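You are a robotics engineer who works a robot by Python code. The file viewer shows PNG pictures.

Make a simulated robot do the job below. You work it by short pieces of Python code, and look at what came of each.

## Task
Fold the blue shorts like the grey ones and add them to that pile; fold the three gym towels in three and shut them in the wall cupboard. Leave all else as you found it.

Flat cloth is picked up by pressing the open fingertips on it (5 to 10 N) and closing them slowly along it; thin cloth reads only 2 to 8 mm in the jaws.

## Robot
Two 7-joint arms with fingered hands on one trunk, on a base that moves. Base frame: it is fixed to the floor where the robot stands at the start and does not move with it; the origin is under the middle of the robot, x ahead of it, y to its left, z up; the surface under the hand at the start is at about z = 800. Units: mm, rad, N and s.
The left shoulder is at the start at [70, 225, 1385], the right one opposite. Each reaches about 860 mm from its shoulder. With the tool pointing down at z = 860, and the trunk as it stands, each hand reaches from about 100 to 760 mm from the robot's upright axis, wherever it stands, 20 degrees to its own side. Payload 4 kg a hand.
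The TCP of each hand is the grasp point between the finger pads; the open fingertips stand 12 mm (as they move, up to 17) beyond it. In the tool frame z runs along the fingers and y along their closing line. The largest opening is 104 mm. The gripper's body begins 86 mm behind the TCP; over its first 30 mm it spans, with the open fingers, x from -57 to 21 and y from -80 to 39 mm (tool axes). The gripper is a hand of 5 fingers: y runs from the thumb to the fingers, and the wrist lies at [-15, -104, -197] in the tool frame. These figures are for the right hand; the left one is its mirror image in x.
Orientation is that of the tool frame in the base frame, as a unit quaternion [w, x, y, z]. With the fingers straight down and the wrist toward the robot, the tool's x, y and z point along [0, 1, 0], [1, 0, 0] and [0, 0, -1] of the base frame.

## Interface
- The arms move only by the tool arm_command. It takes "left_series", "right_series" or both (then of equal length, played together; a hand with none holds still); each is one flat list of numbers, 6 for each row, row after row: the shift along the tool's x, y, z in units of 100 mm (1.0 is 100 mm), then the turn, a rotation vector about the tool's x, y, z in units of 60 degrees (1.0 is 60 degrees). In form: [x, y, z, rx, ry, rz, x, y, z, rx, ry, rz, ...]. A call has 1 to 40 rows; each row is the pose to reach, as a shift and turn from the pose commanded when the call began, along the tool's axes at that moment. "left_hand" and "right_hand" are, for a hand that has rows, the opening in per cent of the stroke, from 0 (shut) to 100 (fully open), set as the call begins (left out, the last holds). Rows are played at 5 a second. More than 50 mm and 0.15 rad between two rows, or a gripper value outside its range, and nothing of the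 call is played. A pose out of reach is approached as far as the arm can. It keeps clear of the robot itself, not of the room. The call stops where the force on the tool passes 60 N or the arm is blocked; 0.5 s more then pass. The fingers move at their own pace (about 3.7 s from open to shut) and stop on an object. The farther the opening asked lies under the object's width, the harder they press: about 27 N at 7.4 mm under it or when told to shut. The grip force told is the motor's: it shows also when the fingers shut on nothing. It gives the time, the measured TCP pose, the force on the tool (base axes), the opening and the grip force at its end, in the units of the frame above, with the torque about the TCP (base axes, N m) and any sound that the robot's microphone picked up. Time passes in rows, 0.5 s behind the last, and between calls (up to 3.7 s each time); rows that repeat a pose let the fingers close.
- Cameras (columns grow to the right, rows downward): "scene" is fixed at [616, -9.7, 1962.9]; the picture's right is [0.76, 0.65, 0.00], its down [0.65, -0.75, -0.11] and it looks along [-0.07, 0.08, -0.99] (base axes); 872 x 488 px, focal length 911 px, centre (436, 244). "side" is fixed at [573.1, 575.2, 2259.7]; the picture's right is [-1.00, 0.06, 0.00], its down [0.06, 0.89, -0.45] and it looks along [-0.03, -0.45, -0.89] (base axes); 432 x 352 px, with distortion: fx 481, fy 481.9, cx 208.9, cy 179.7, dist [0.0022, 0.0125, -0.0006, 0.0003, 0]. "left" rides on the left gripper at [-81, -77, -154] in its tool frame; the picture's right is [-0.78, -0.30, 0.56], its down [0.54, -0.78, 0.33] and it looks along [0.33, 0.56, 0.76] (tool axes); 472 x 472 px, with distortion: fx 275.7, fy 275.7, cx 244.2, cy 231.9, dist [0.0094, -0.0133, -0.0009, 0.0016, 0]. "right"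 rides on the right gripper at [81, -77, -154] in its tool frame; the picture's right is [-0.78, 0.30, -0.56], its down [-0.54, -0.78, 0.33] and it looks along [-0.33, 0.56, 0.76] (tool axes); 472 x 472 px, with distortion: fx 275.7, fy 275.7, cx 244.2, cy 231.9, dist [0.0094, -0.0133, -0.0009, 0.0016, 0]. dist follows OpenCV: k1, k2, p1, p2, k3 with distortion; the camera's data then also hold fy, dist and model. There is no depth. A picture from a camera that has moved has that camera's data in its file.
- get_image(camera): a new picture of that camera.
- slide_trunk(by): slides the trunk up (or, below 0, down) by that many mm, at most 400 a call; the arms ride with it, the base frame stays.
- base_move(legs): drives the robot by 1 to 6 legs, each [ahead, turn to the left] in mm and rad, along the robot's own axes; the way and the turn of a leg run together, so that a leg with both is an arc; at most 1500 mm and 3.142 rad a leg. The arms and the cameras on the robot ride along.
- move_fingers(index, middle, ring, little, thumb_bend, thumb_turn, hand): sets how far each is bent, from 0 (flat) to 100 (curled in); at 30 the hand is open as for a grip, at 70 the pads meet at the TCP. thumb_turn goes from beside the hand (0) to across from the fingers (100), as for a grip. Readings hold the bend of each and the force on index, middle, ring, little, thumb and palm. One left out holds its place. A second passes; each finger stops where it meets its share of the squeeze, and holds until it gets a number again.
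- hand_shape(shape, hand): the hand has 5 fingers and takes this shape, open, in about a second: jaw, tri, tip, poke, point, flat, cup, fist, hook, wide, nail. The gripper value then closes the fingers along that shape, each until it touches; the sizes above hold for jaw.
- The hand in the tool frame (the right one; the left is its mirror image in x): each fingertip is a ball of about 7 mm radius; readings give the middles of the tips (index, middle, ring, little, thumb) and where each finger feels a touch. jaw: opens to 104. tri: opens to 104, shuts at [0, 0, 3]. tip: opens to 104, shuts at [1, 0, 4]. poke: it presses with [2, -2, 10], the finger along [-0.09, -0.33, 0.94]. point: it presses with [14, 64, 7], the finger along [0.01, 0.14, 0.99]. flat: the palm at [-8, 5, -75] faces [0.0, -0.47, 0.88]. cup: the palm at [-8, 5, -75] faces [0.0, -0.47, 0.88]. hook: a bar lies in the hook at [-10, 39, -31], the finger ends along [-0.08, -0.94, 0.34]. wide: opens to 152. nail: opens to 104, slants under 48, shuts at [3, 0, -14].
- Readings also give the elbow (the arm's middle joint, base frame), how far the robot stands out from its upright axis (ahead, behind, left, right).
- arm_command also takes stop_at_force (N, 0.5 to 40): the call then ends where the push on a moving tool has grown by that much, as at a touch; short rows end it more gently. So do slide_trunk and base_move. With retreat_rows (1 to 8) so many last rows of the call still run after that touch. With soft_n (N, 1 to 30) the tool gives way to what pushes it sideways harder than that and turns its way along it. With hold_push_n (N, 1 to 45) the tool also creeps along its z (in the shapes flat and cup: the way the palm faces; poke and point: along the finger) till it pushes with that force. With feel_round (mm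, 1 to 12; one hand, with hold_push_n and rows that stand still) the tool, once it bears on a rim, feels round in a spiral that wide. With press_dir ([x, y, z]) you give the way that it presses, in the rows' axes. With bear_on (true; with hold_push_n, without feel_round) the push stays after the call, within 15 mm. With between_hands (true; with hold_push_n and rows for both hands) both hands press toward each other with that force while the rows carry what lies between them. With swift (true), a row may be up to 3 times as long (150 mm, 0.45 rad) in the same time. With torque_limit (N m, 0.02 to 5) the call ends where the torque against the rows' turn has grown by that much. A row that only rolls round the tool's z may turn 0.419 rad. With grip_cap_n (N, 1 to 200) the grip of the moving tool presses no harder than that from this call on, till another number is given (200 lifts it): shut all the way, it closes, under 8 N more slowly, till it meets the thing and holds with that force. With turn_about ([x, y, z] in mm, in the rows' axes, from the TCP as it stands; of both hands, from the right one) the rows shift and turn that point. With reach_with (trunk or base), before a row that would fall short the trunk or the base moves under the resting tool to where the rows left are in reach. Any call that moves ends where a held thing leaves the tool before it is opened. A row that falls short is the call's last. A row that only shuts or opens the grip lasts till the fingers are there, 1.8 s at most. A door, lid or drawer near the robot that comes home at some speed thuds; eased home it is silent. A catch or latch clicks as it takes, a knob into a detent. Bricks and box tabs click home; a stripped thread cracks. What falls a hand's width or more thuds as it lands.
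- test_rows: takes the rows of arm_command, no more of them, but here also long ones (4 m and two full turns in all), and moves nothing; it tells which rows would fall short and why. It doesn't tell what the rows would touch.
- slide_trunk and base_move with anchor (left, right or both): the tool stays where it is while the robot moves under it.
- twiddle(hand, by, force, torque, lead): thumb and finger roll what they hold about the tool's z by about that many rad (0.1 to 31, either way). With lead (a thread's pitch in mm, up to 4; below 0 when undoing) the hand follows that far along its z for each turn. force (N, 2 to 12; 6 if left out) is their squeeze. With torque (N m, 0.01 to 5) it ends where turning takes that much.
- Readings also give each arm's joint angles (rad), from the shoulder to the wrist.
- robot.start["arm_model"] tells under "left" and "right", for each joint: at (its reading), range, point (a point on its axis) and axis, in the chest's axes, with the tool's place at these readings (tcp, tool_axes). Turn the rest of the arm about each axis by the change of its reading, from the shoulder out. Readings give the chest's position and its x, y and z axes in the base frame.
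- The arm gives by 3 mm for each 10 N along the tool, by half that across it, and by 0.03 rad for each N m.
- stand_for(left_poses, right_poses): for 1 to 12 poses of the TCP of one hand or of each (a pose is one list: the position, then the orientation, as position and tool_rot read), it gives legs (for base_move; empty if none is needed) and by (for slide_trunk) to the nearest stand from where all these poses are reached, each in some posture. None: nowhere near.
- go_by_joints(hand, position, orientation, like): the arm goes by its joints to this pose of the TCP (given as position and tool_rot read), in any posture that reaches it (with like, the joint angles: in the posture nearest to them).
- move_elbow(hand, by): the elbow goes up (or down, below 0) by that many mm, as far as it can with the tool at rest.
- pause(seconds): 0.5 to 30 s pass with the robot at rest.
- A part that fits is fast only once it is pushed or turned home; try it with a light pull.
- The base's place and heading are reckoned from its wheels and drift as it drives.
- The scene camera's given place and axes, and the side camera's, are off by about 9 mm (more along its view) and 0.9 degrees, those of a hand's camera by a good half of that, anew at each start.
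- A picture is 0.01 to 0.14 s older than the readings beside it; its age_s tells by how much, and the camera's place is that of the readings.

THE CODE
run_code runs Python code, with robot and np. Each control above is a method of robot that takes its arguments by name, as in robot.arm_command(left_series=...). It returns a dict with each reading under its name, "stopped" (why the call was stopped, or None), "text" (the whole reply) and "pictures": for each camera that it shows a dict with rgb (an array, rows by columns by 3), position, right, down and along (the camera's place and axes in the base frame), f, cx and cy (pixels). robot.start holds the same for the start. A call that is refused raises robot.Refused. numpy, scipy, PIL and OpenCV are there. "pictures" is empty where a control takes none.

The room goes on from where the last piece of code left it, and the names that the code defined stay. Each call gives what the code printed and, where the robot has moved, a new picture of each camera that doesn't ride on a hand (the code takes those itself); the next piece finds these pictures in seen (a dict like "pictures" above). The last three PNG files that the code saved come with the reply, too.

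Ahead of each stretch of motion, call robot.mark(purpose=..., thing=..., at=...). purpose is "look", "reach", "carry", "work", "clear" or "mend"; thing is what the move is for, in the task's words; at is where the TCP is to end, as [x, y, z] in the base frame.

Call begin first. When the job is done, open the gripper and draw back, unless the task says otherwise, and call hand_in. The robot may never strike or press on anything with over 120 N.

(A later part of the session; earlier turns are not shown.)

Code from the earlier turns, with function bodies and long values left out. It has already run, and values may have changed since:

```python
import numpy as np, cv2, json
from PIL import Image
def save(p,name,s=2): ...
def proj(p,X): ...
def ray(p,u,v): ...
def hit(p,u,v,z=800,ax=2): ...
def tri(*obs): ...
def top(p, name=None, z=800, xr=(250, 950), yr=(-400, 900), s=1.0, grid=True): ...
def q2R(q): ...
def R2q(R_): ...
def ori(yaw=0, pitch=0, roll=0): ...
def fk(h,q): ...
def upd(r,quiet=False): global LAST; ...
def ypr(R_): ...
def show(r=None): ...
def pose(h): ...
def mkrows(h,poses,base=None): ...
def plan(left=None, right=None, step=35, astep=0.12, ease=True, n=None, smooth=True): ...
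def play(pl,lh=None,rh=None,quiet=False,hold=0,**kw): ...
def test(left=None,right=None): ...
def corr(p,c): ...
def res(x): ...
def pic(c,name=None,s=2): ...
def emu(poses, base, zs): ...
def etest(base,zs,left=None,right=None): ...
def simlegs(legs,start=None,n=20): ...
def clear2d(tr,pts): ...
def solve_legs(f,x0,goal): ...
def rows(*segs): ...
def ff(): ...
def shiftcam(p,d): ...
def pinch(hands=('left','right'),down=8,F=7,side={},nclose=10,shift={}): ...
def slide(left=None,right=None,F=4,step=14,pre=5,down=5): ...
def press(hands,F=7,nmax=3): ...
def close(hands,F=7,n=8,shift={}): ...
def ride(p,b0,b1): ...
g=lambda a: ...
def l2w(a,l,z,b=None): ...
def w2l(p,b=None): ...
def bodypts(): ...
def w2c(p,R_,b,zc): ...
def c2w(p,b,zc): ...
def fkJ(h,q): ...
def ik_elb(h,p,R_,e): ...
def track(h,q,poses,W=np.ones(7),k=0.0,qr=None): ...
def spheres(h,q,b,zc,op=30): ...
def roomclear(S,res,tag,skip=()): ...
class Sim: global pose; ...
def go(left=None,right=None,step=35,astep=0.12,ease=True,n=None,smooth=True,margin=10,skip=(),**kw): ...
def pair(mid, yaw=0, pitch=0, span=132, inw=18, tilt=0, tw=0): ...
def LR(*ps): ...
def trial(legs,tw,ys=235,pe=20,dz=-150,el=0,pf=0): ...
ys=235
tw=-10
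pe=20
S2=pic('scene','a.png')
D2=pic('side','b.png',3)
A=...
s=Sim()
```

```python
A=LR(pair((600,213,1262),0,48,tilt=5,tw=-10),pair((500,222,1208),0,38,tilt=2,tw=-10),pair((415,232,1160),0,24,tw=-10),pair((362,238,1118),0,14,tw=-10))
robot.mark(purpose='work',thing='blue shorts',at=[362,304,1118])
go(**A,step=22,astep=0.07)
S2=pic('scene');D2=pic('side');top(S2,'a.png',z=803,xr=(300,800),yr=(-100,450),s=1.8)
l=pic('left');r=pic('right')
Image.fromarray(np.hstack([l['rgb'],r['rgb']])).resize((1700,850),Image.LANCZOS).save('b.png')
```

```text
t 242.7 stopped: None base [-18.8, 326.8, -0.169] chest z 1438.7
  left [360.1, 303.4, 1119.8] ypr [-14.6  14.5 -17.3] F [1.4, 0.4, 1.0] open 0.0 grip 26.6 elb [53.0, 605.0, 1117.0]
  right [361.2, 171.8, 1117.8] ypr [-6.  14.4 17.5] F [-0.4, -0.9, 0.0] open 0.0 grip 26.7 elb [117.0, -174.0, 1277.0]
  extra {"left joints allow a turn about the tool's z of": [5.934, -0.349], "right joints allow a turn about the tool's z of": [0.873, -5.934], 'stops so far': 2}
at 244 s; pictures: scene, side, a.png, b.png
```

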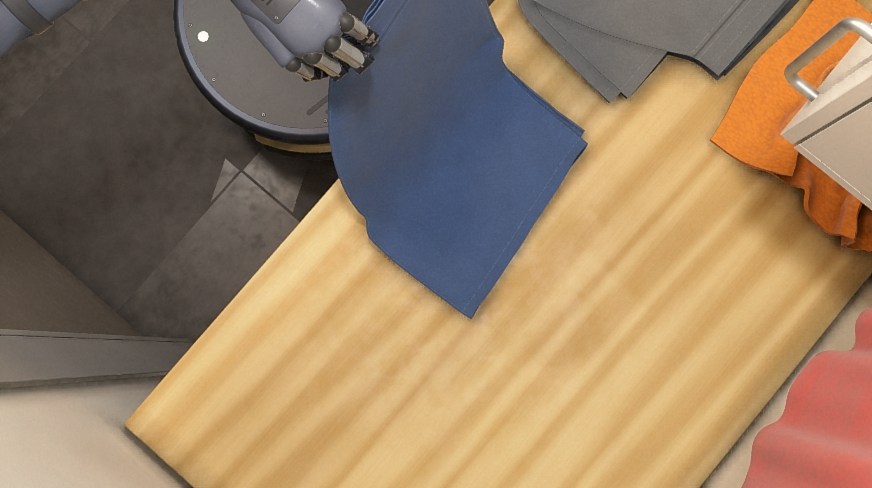

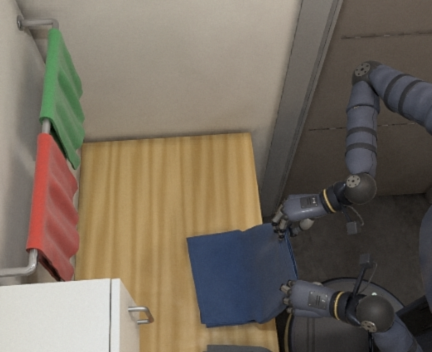

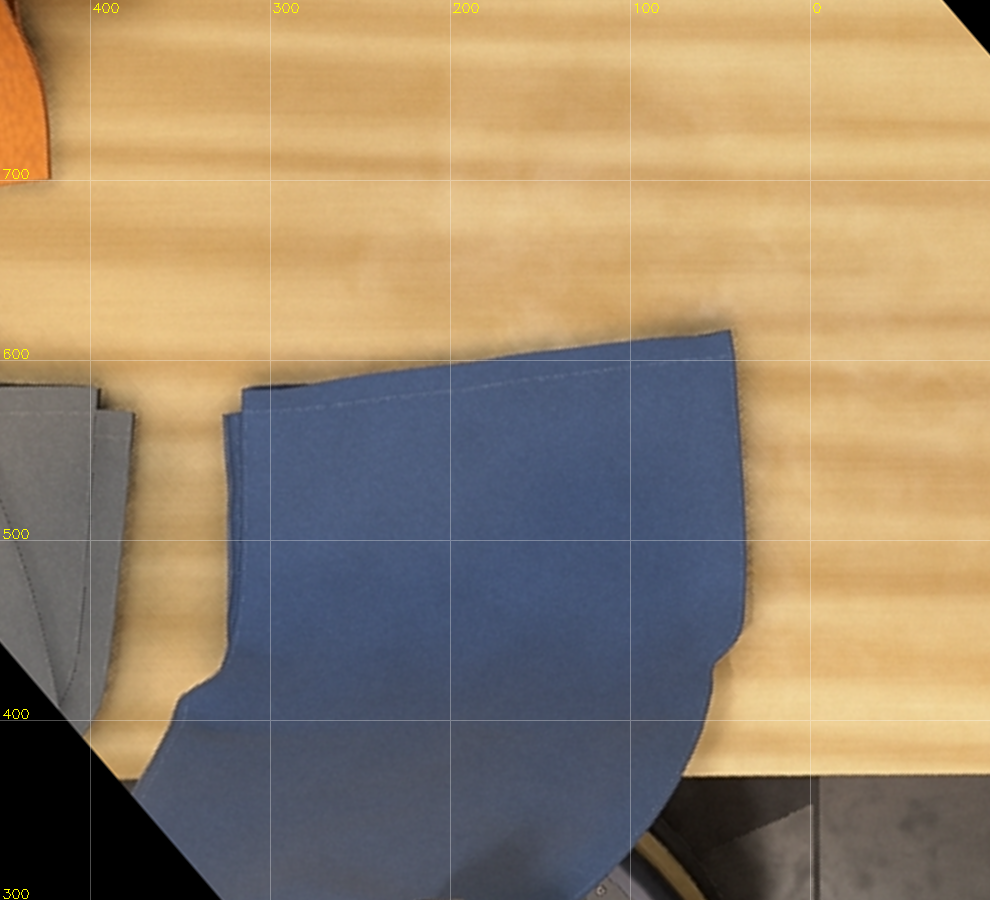

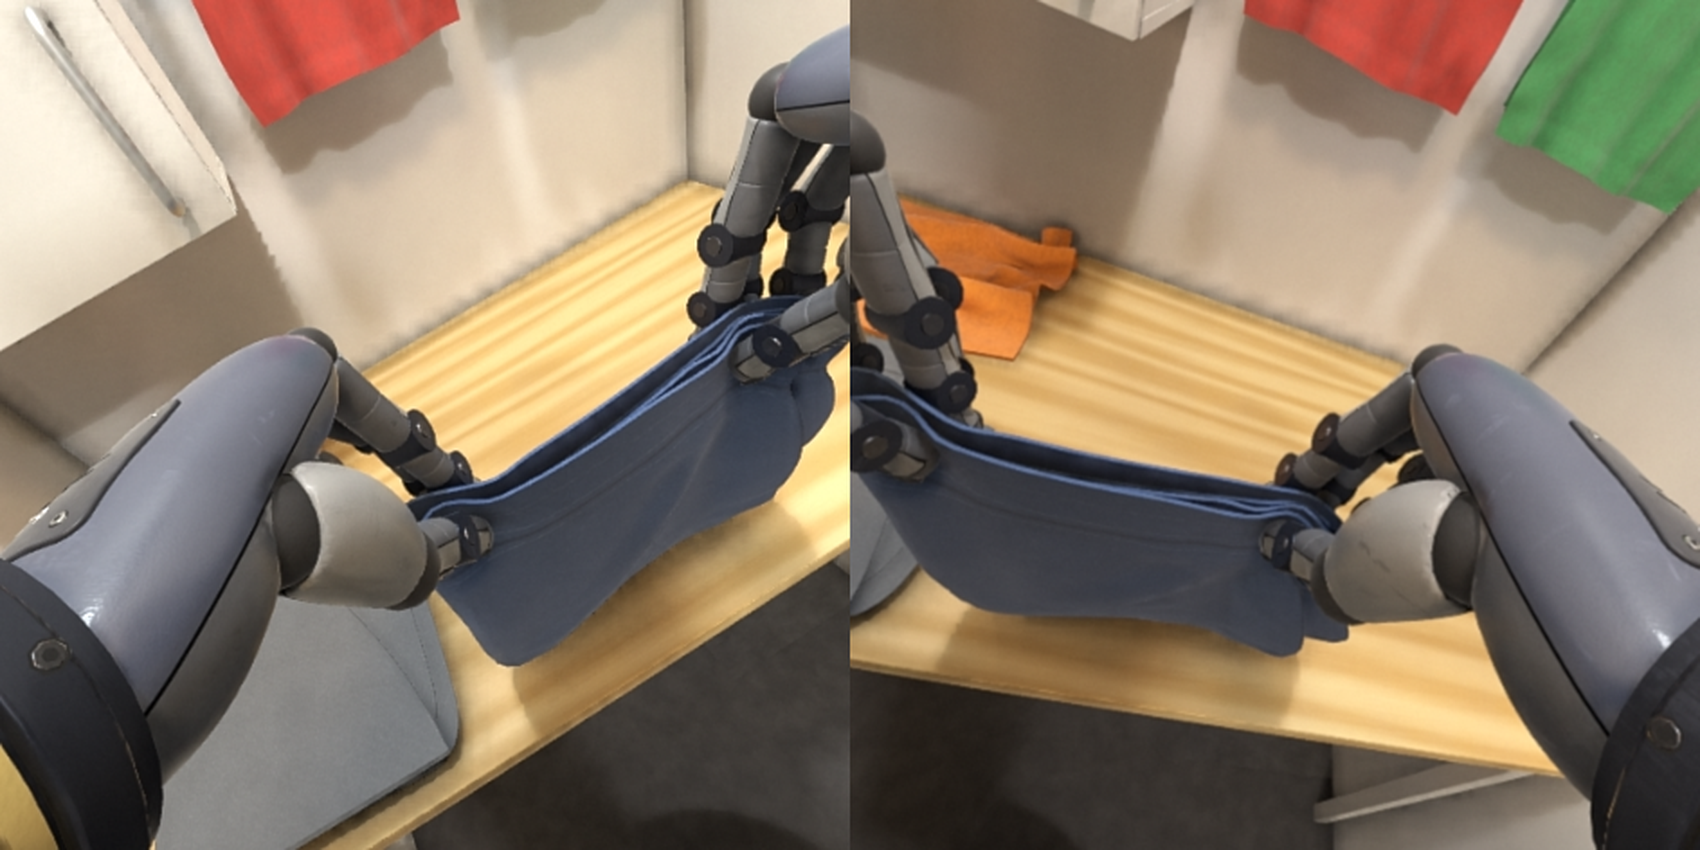

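```python
u=np.array([0.993,0.122,0]);F0=np.array([396,241,0.])
w=lambda s_,z:F0+u*s_+[0,0,z]
A=LR(pair(w(40,1075),4,12,tw=-13),pair(w(130,1022),7,8,tw=-13),pair(w(200,950),7,3,tw=-12),pair(w(236,895),7,0,tw=-10))
s=Sim();s.go(**A).rep(60);s.trunk(-58).rep(60)
r=test(**A)
robot.mark(purpose='work',thing='blue shorts',at=A['left'][-1][0].tolist())
go(**A,step=22,astep=0.07)
S2=pic('scene');D2=pic('side');top(S2,'a.png',z=803,xr=(300,800),yr=(-100,450),s=1.8);top(D2,'b.png',z=808,xr=(300,800),yr=(-100,450),s=1.8)
```

```text
clear {'self': (18, '0', 'cam/cam')} elb {'l': [250.0, 547.0, 1151.0], 'r': [284.0, 62.0, 1253.0]} q6 [-0.69, -0.27] warn [] [] 0
  clear {'table': (54, 'rT7', 'fing'), 'self': (19, 'T7', 'cam/cam')} elb {'l': [250.0, 547.0, 1093.0], 'r': [284.0, 62.0, 1195.0]} q6 [-0.69, -0.27] warn [] [] 0
every row is in reach
t 249.5 stopped: None base [-18.8, 326.8, -0.169] chest z 1439.4
  left [622.6, 335.4, 895.1] ypr [ -3.1   0.3 -18.5] F [-0.5, 0.3, 0.0] open 0.0 grip 27.0 elb [254.0, 555.0, 1156.0]
  right [638.8, 205.1, 896.9] ypr [-2.5  0.3 17.9] F [0.3, -1.5, 0.6] open 0.0 grip 26.9 elb [282.0, 65.0, 1252.0]
  extra {"left joints allow a turn about the tool's z of": [0.349, -1.222], "right joints allow a turn about the tool's z of": [0.0, 0.0], 'stops so far': 2}
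at 250 s; pictures: scene, side, a.png, b.png
```

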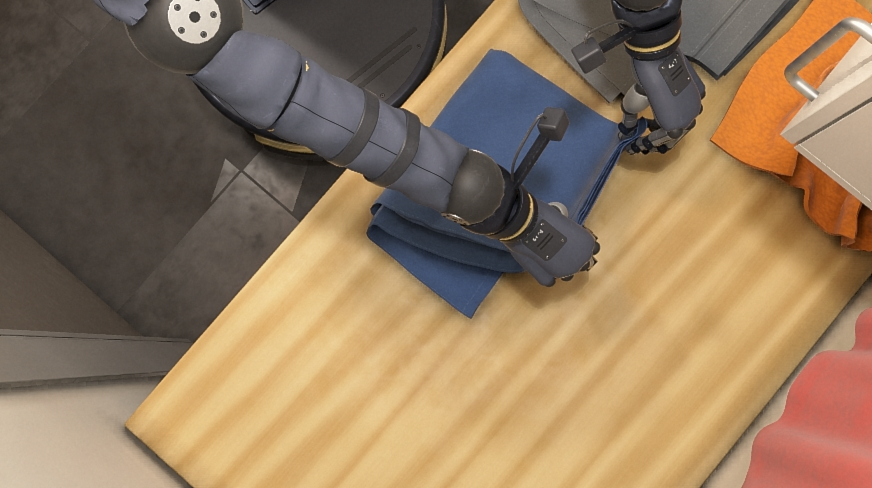

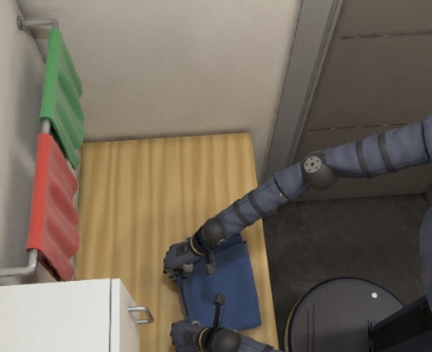

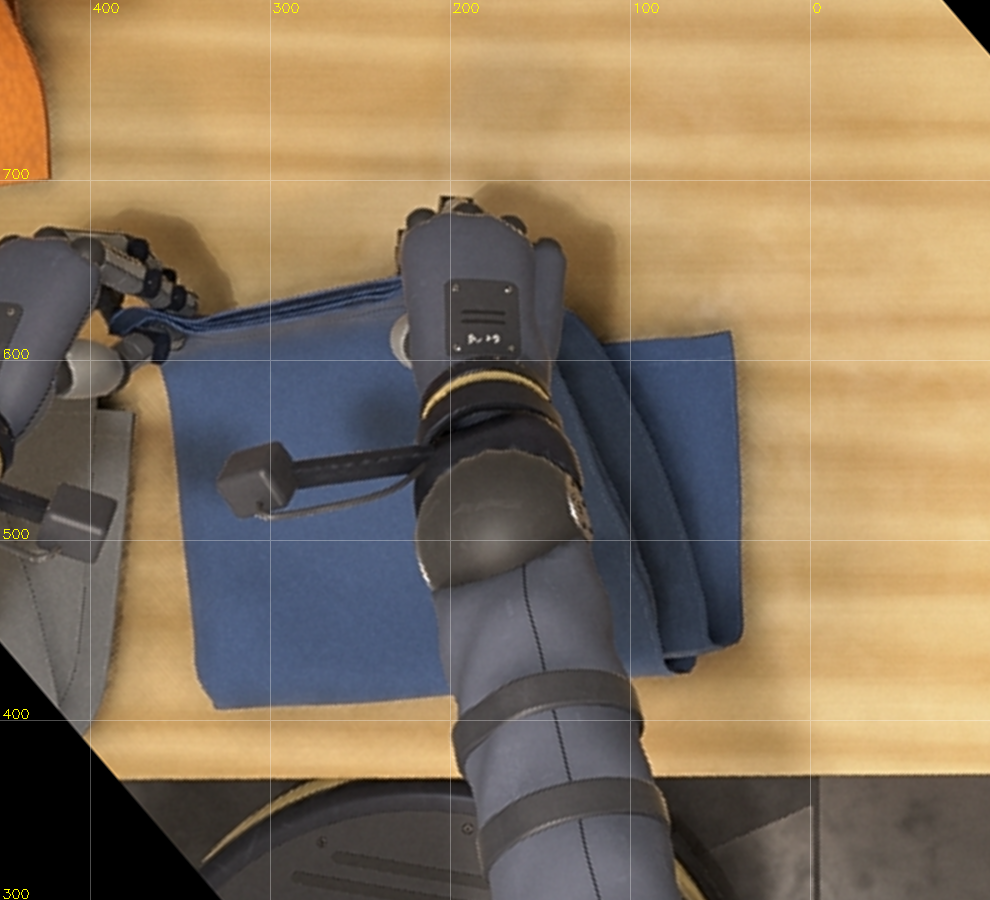

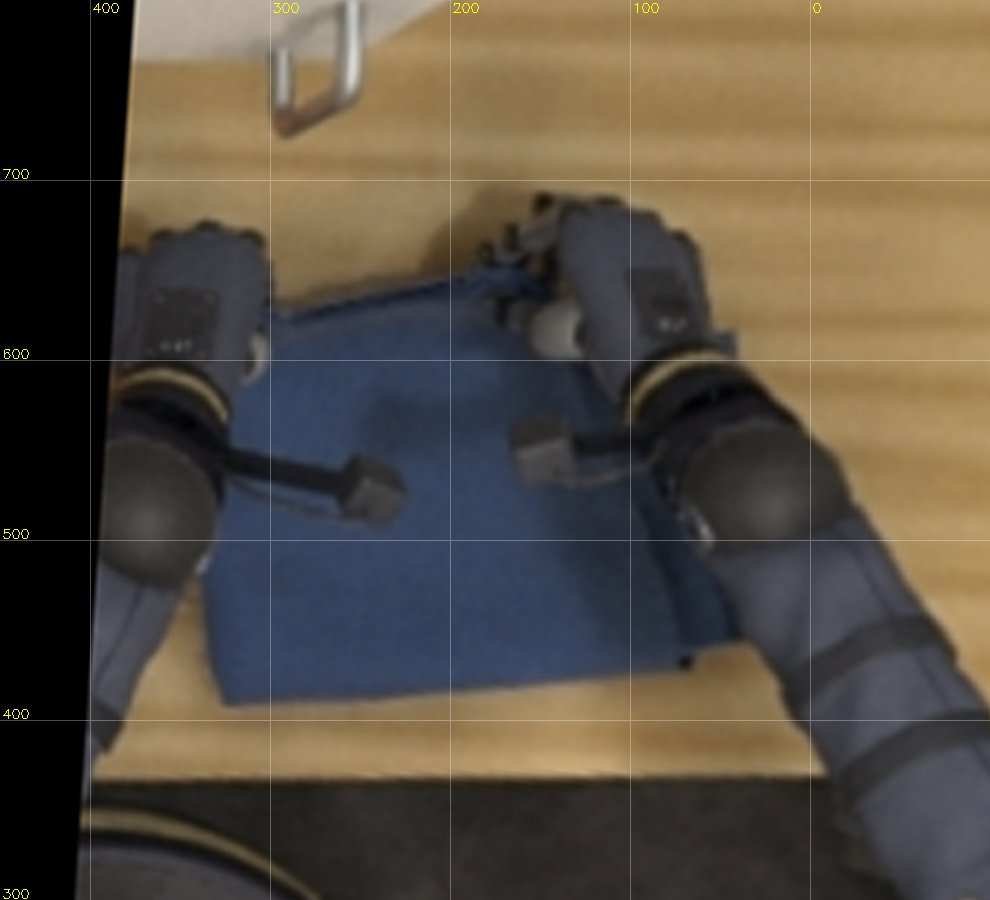

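```python
A=LR(pair(w(130,1000),7,6,tw=-13),pair(w(35,1045),7,10,tw=-13))
B=LR(pair(w(110,980),7,6,tw=-13),pair(w(178,920),7,3,tw=-12),pair(w(220,882),7,0,tw=-10))
robot.mark(purpose='mend',thing='blue shorts',at=B['left'][-1][0].tolist())
go(**A,step=30,astep=0.07,quiet=True)
go(**B,step=25,astep=0.07,quiet=True)
upd(robot.slide_trunk(by=-48))
S2=pic('scene');D2=pic('side');top(S2,'a.png',z=808,xr=(300,800),yr=(-100,450),s=1.8);top(D2,'b.png',z=808,xr=(300,800),yr=(-100,450),s=1.8)
l=pic('left');r=pic('right')
Image.fromarray(np.hstack([l['rgb'],r['rgb']])).resize((1700,850),Image.LANCZOS).save('c.png')
```

```text
t 256.6 stopped: None base [-18.8, 326.8, -0.169] chest z 1390.8
  left [607.5, 332.6, 835.0] ypr [ -3.3   0.2 -18.2] F [2.0, -0.1, 1.4] open 0.0 grip 27.1 elb [246.0, 559.0, 1102.0]
  right [622.2, 202.7, 834.3] ypr [-3.   0.  18.2] F [1.2, -0.2, 2.1] open 0.0 grip 26.9 elb [288.0, 54.0, 1215.0]
  extra {'stops so far': 2}
at 257 s; pictures: scene, side, a.png, b.png, c.png
```

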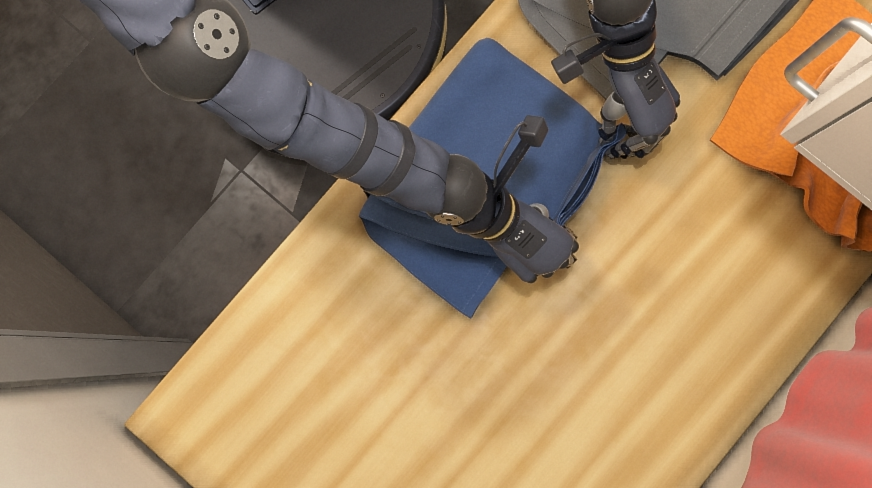

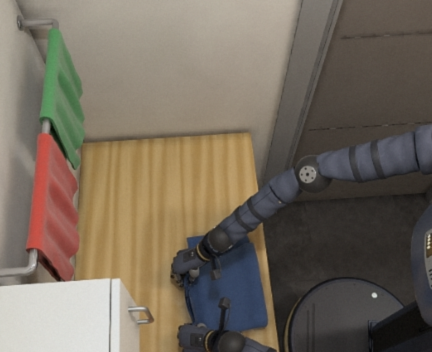

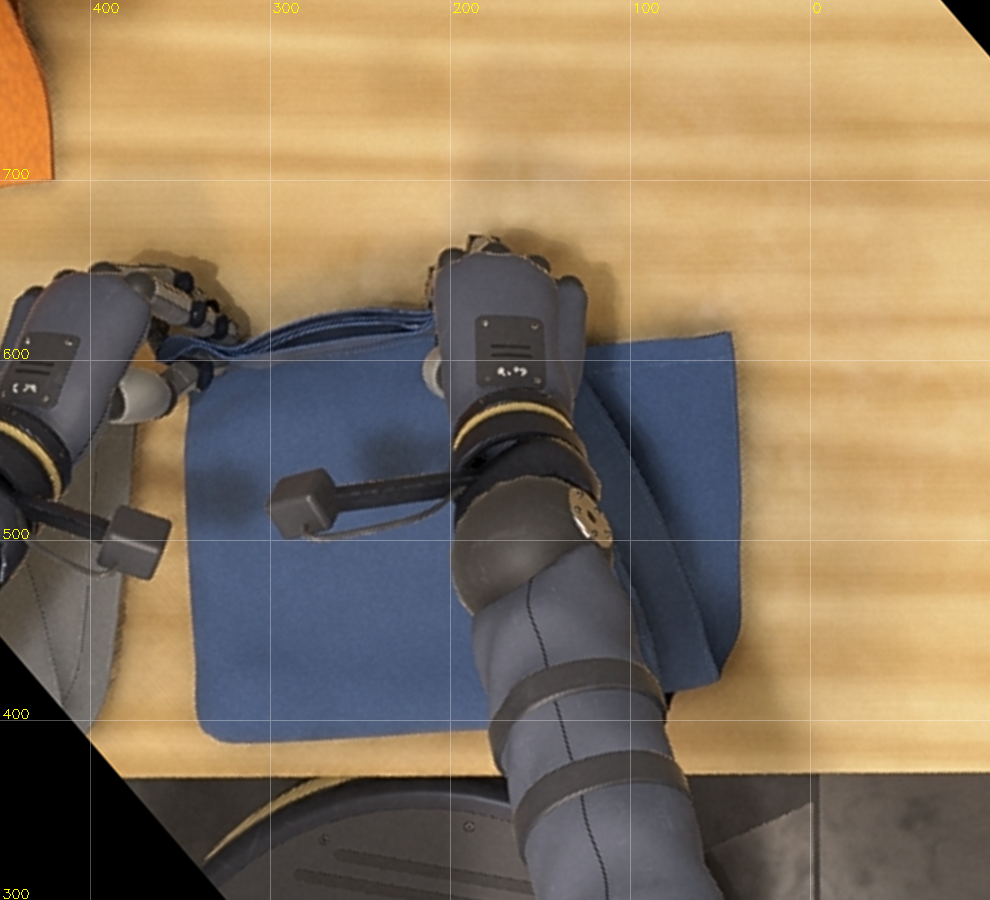

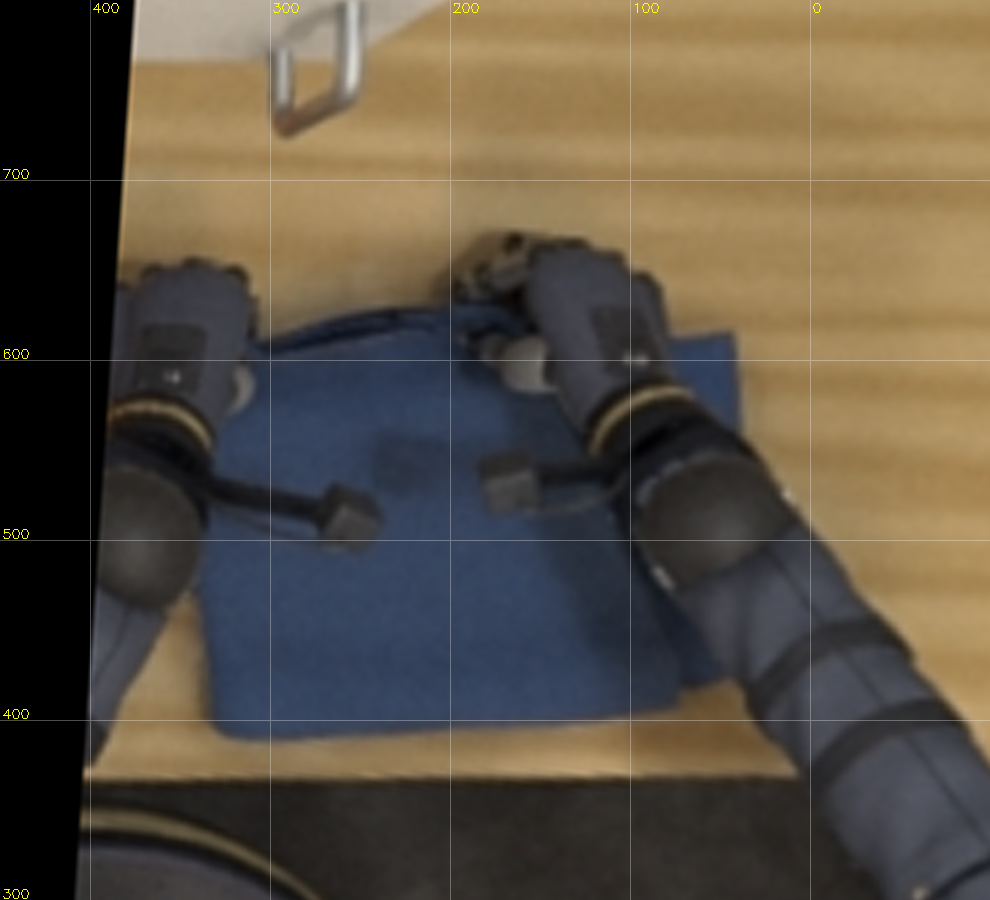

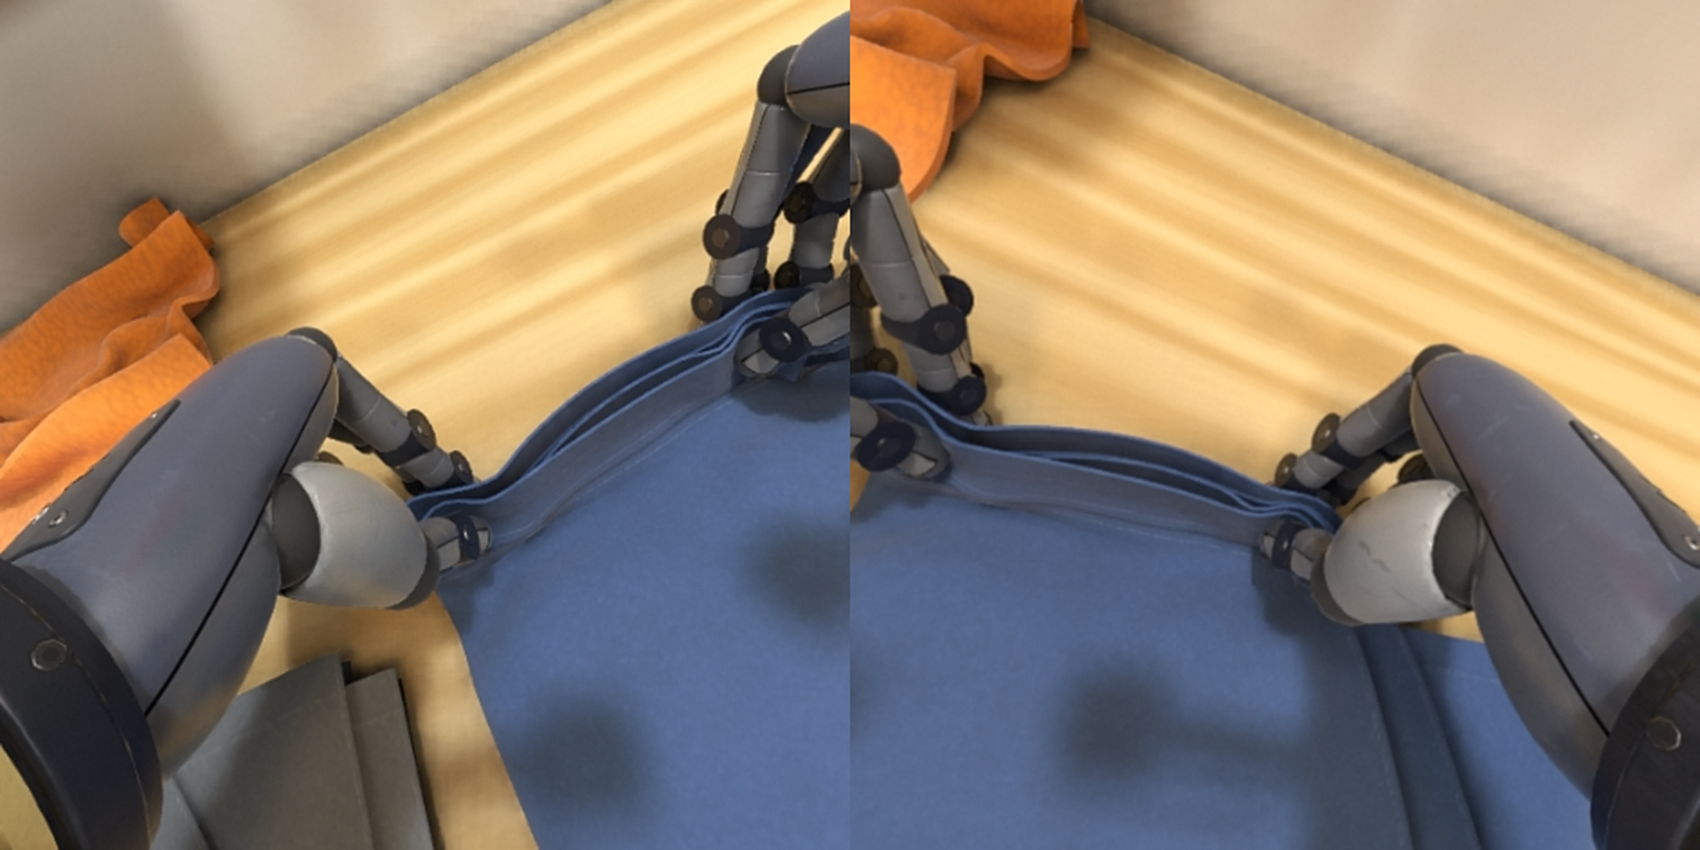

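```python
A=LR(pair(w(228,833),7,3,tw=-10),pair(w(250,834),7,12,tw=-10),pair(w(280,838),7,22,tw=-10))
B=LR(pair(w(270,880),7,24,150,16,tw=-10),pair(w(170,915),5,12,190,10,tw=-8))
test(left=A['left']+B['left'],right=A['right']+B['right'])
robot.mark(purpose='clear',thing='blue shorts',at=B['left'][-1][0].tolist())
go(**A,n=10,lh=40,rh=40,quiet=True)
go(**B,step=30)
S2=pic('scene');D2=pic('side');top(S2,'a.png',z=808,xr=(300,800),yr=(-100,450),s=1.8);top(D2,'b.png',z=808,xr=(300,800),yr=(-100,450),s=1.8)
l=pic('left');r=pic('right')
Image.fromarray(np.hstack([l['rgb'],r['rgb']])).resize((1700,850),Image.LANCZOS).save('c.png')
```

```text
right hand would fall short: row 3, 4 (row 3: the arm is stretched; short by 27.0 mm and 0.14 rad; another posture of the arm reaches the last pose; with reach_with the robot looks for a place from which the rows are in reach)
t 261.2 stopped: None base [-18.8, 326.8, -0.169] chest z 1391.2
  left [557.2, 356.9, 914.6] ypr [ -5.   12.  -10.1] F [1.3, -0.6, 1.9] open 43.1 grip 0.1 elb [163.0, 592.0, 1075.0]
  right [573.1, 167.2, 914.9] ypr [-0.7 12.1  9.8] F [0.5, -1.4, 1.0] open 42.2 grip 0.0 elb [142.0, 6.0, 1101.0]
  extra {"left joints allow a turn about the tool's z of": [0.873, -0.698], "right joints allow a turn about the tool's z of": [0.698, -0.524], 'stops so far': 2}
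at 261 s; pictures: scene, side, a.png, b.png, c.png
```

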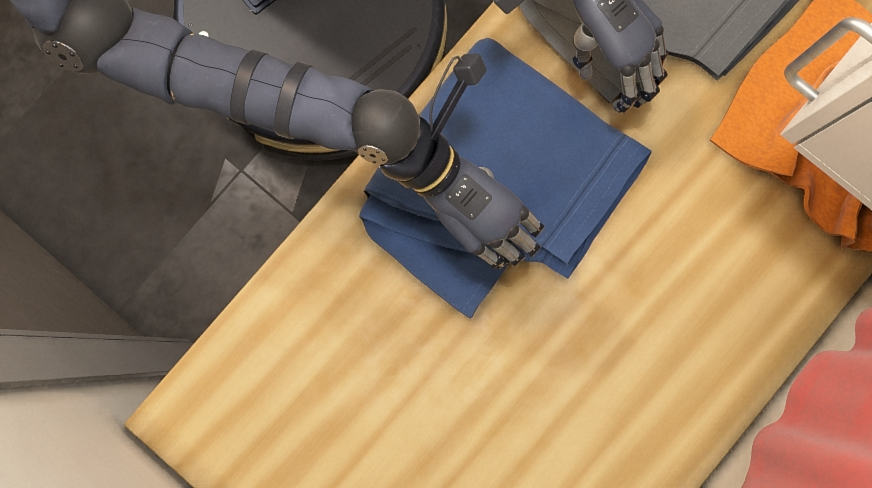

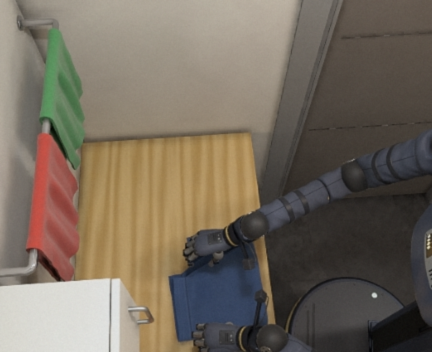

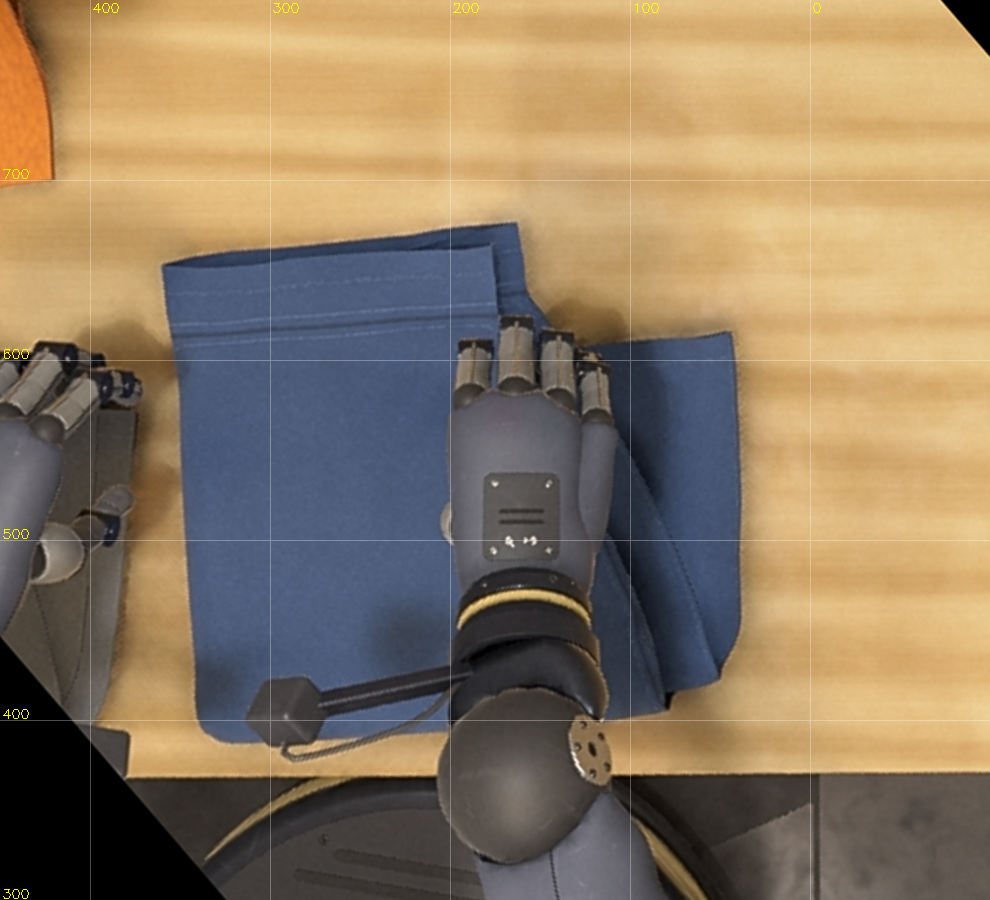

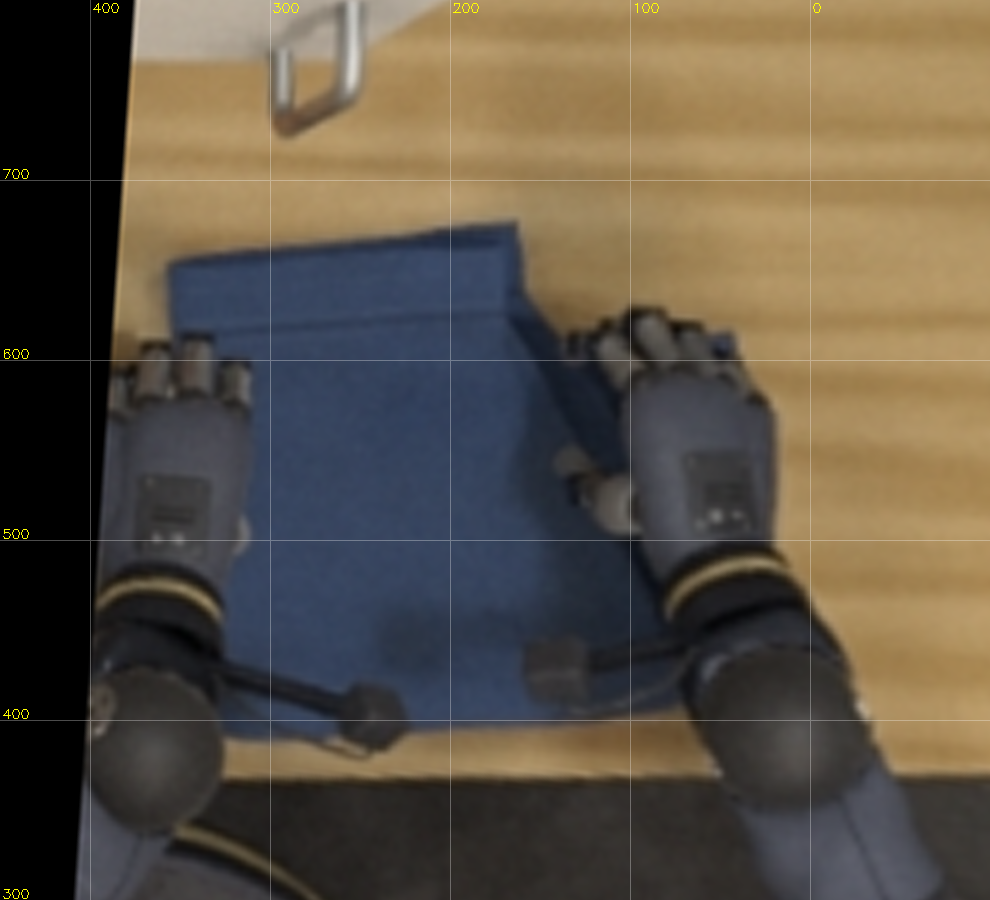

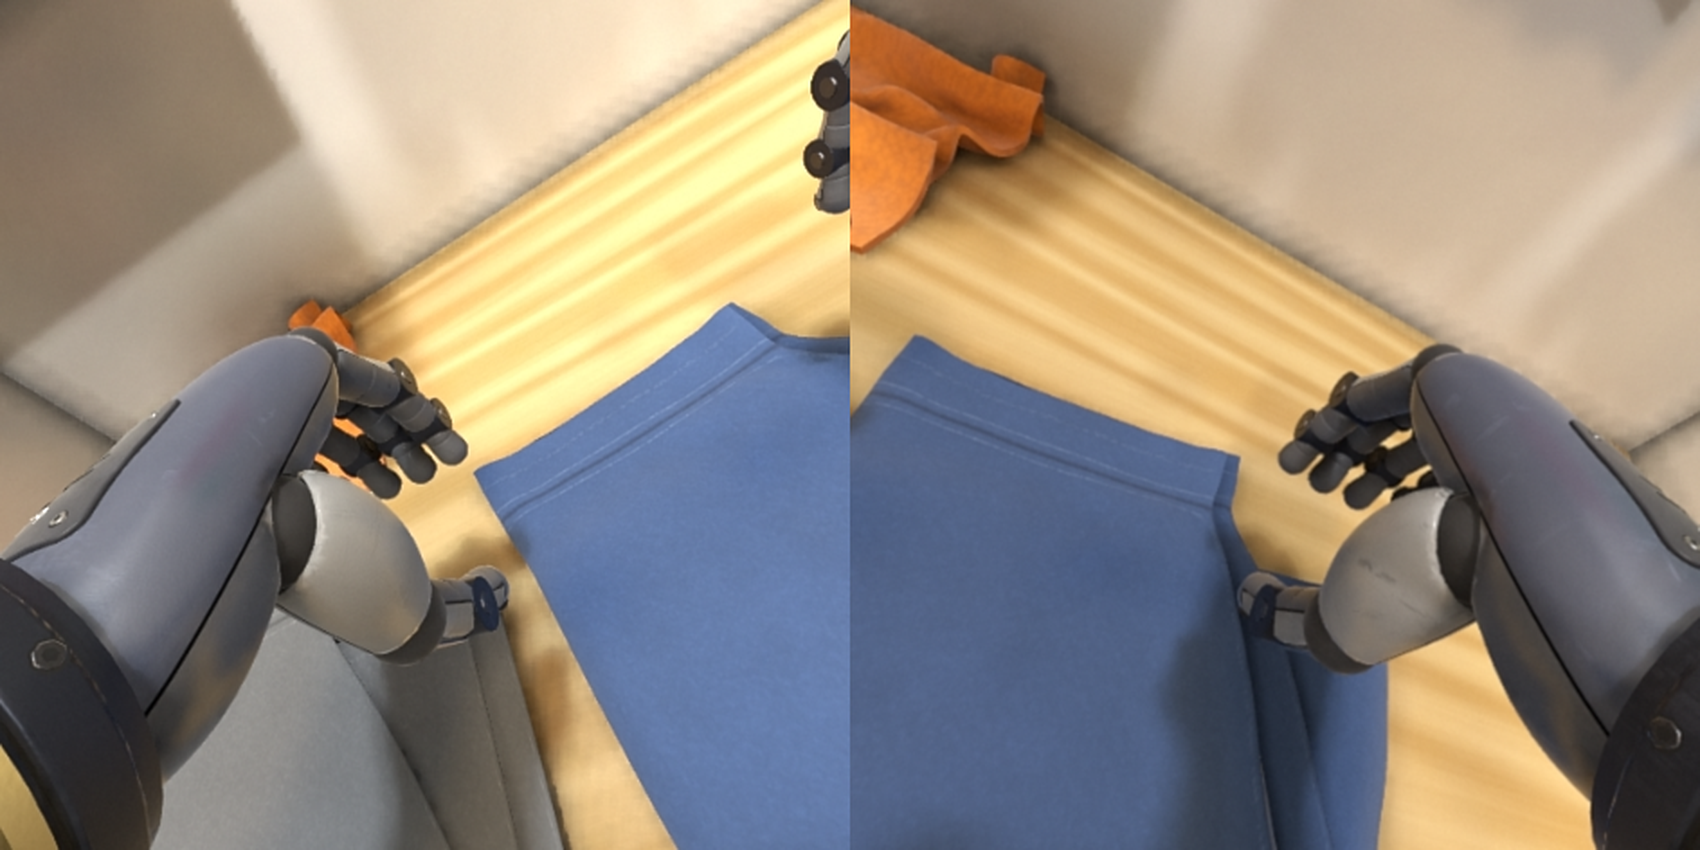

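```python
P0=pair((478,218,840),3,2,150,13,tw=-4);P1=pair((478,218,833),3,0,150,13,tw=-4)
P2=pair((416,208,833),-1.5,0,150,13,tw=-4)
s=Sim();s.go(**LR(pair((495,225,880),3,5,160,12,tw=-5),P1)).go(**LR(P2)).rep(60)
robot.mark(purpose='reach',thing='blue shorts',at=P1[0][0].tolist())
go(**LR(pair((495,225,880),3,5,160,12,tw=-5),P1),step=30)
robot.mark(purpose='work',thing='blue shorts',at=P2[0][0].tolist())
slide(**LR(P2),F=4,step=12,pre=5,down=5)
S2=pic('scene');D2=pic('side');top(S2,'a.png',z=808,xr=(280,780),yr=(-100,450),s=1.8);top(D2,'b.png',z=808,xr=(280,780),yr=(-100,450),s=1.8)
```

```text
clear {'table': (54, 'l4', 'fing'), 'self': (6, '2', 'cam/cam')} elb {'l': [92.0, 559.0, 1062.0], 'r': [27.0, -39.0, 1089.0]} q6 [-0.88, -0.76] warn [] [] 0
t 262.8 stopped: None base [-18.8, 326.8, -0.169] chest z 1391.2
  left [473.6, 292.5, 832.0] ypr [ -1.1   0.  -12.6] F [1.7, -1.7, 1.2] open 43.1 grip 0.1 elb [158.0, 574.0, 1071.0]
  right [482.1, 142.8, 832.6] ypr [-0.9  0.2 13. ] F [0.1, -1.8, 0.8] open 42.2 grip 0.1 elb [96.0, -27.0, 1095.0]
  extra {"left joints allow a turn about the tool's z of": [1.047, -0.698], "right joints allow a turn about the tool's z of": [1.222, -0.524], 'stops so far': 2}
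t 265.7 stopped: None base [-18.8, 326.8, -0.169] chest z 1391.2
  left [417.9, 282.9, 825.0] ypr [ -5.   -0.2 -13. ] F [1.7, 0.1, 2.3] open 39.5 grip 0.0 elb [123.0, 586.0, 1066.0]
  right [414.5, 134.2, 823.5] ypr [-5.6  0.  13.2] F [2.0, -0.1, 3.1] open 41.4 grip 0.0 elb [26.0, -32.0, 1086.0]
  extra {"left joints allow a turn about the tool's z of": [1.047, -0.698], "right joints allow a turn about the tool's z of": [1.222, -0.524], 'stops so far': 2}
at 266 s; pictures: scene, side, a.png, b.png
```

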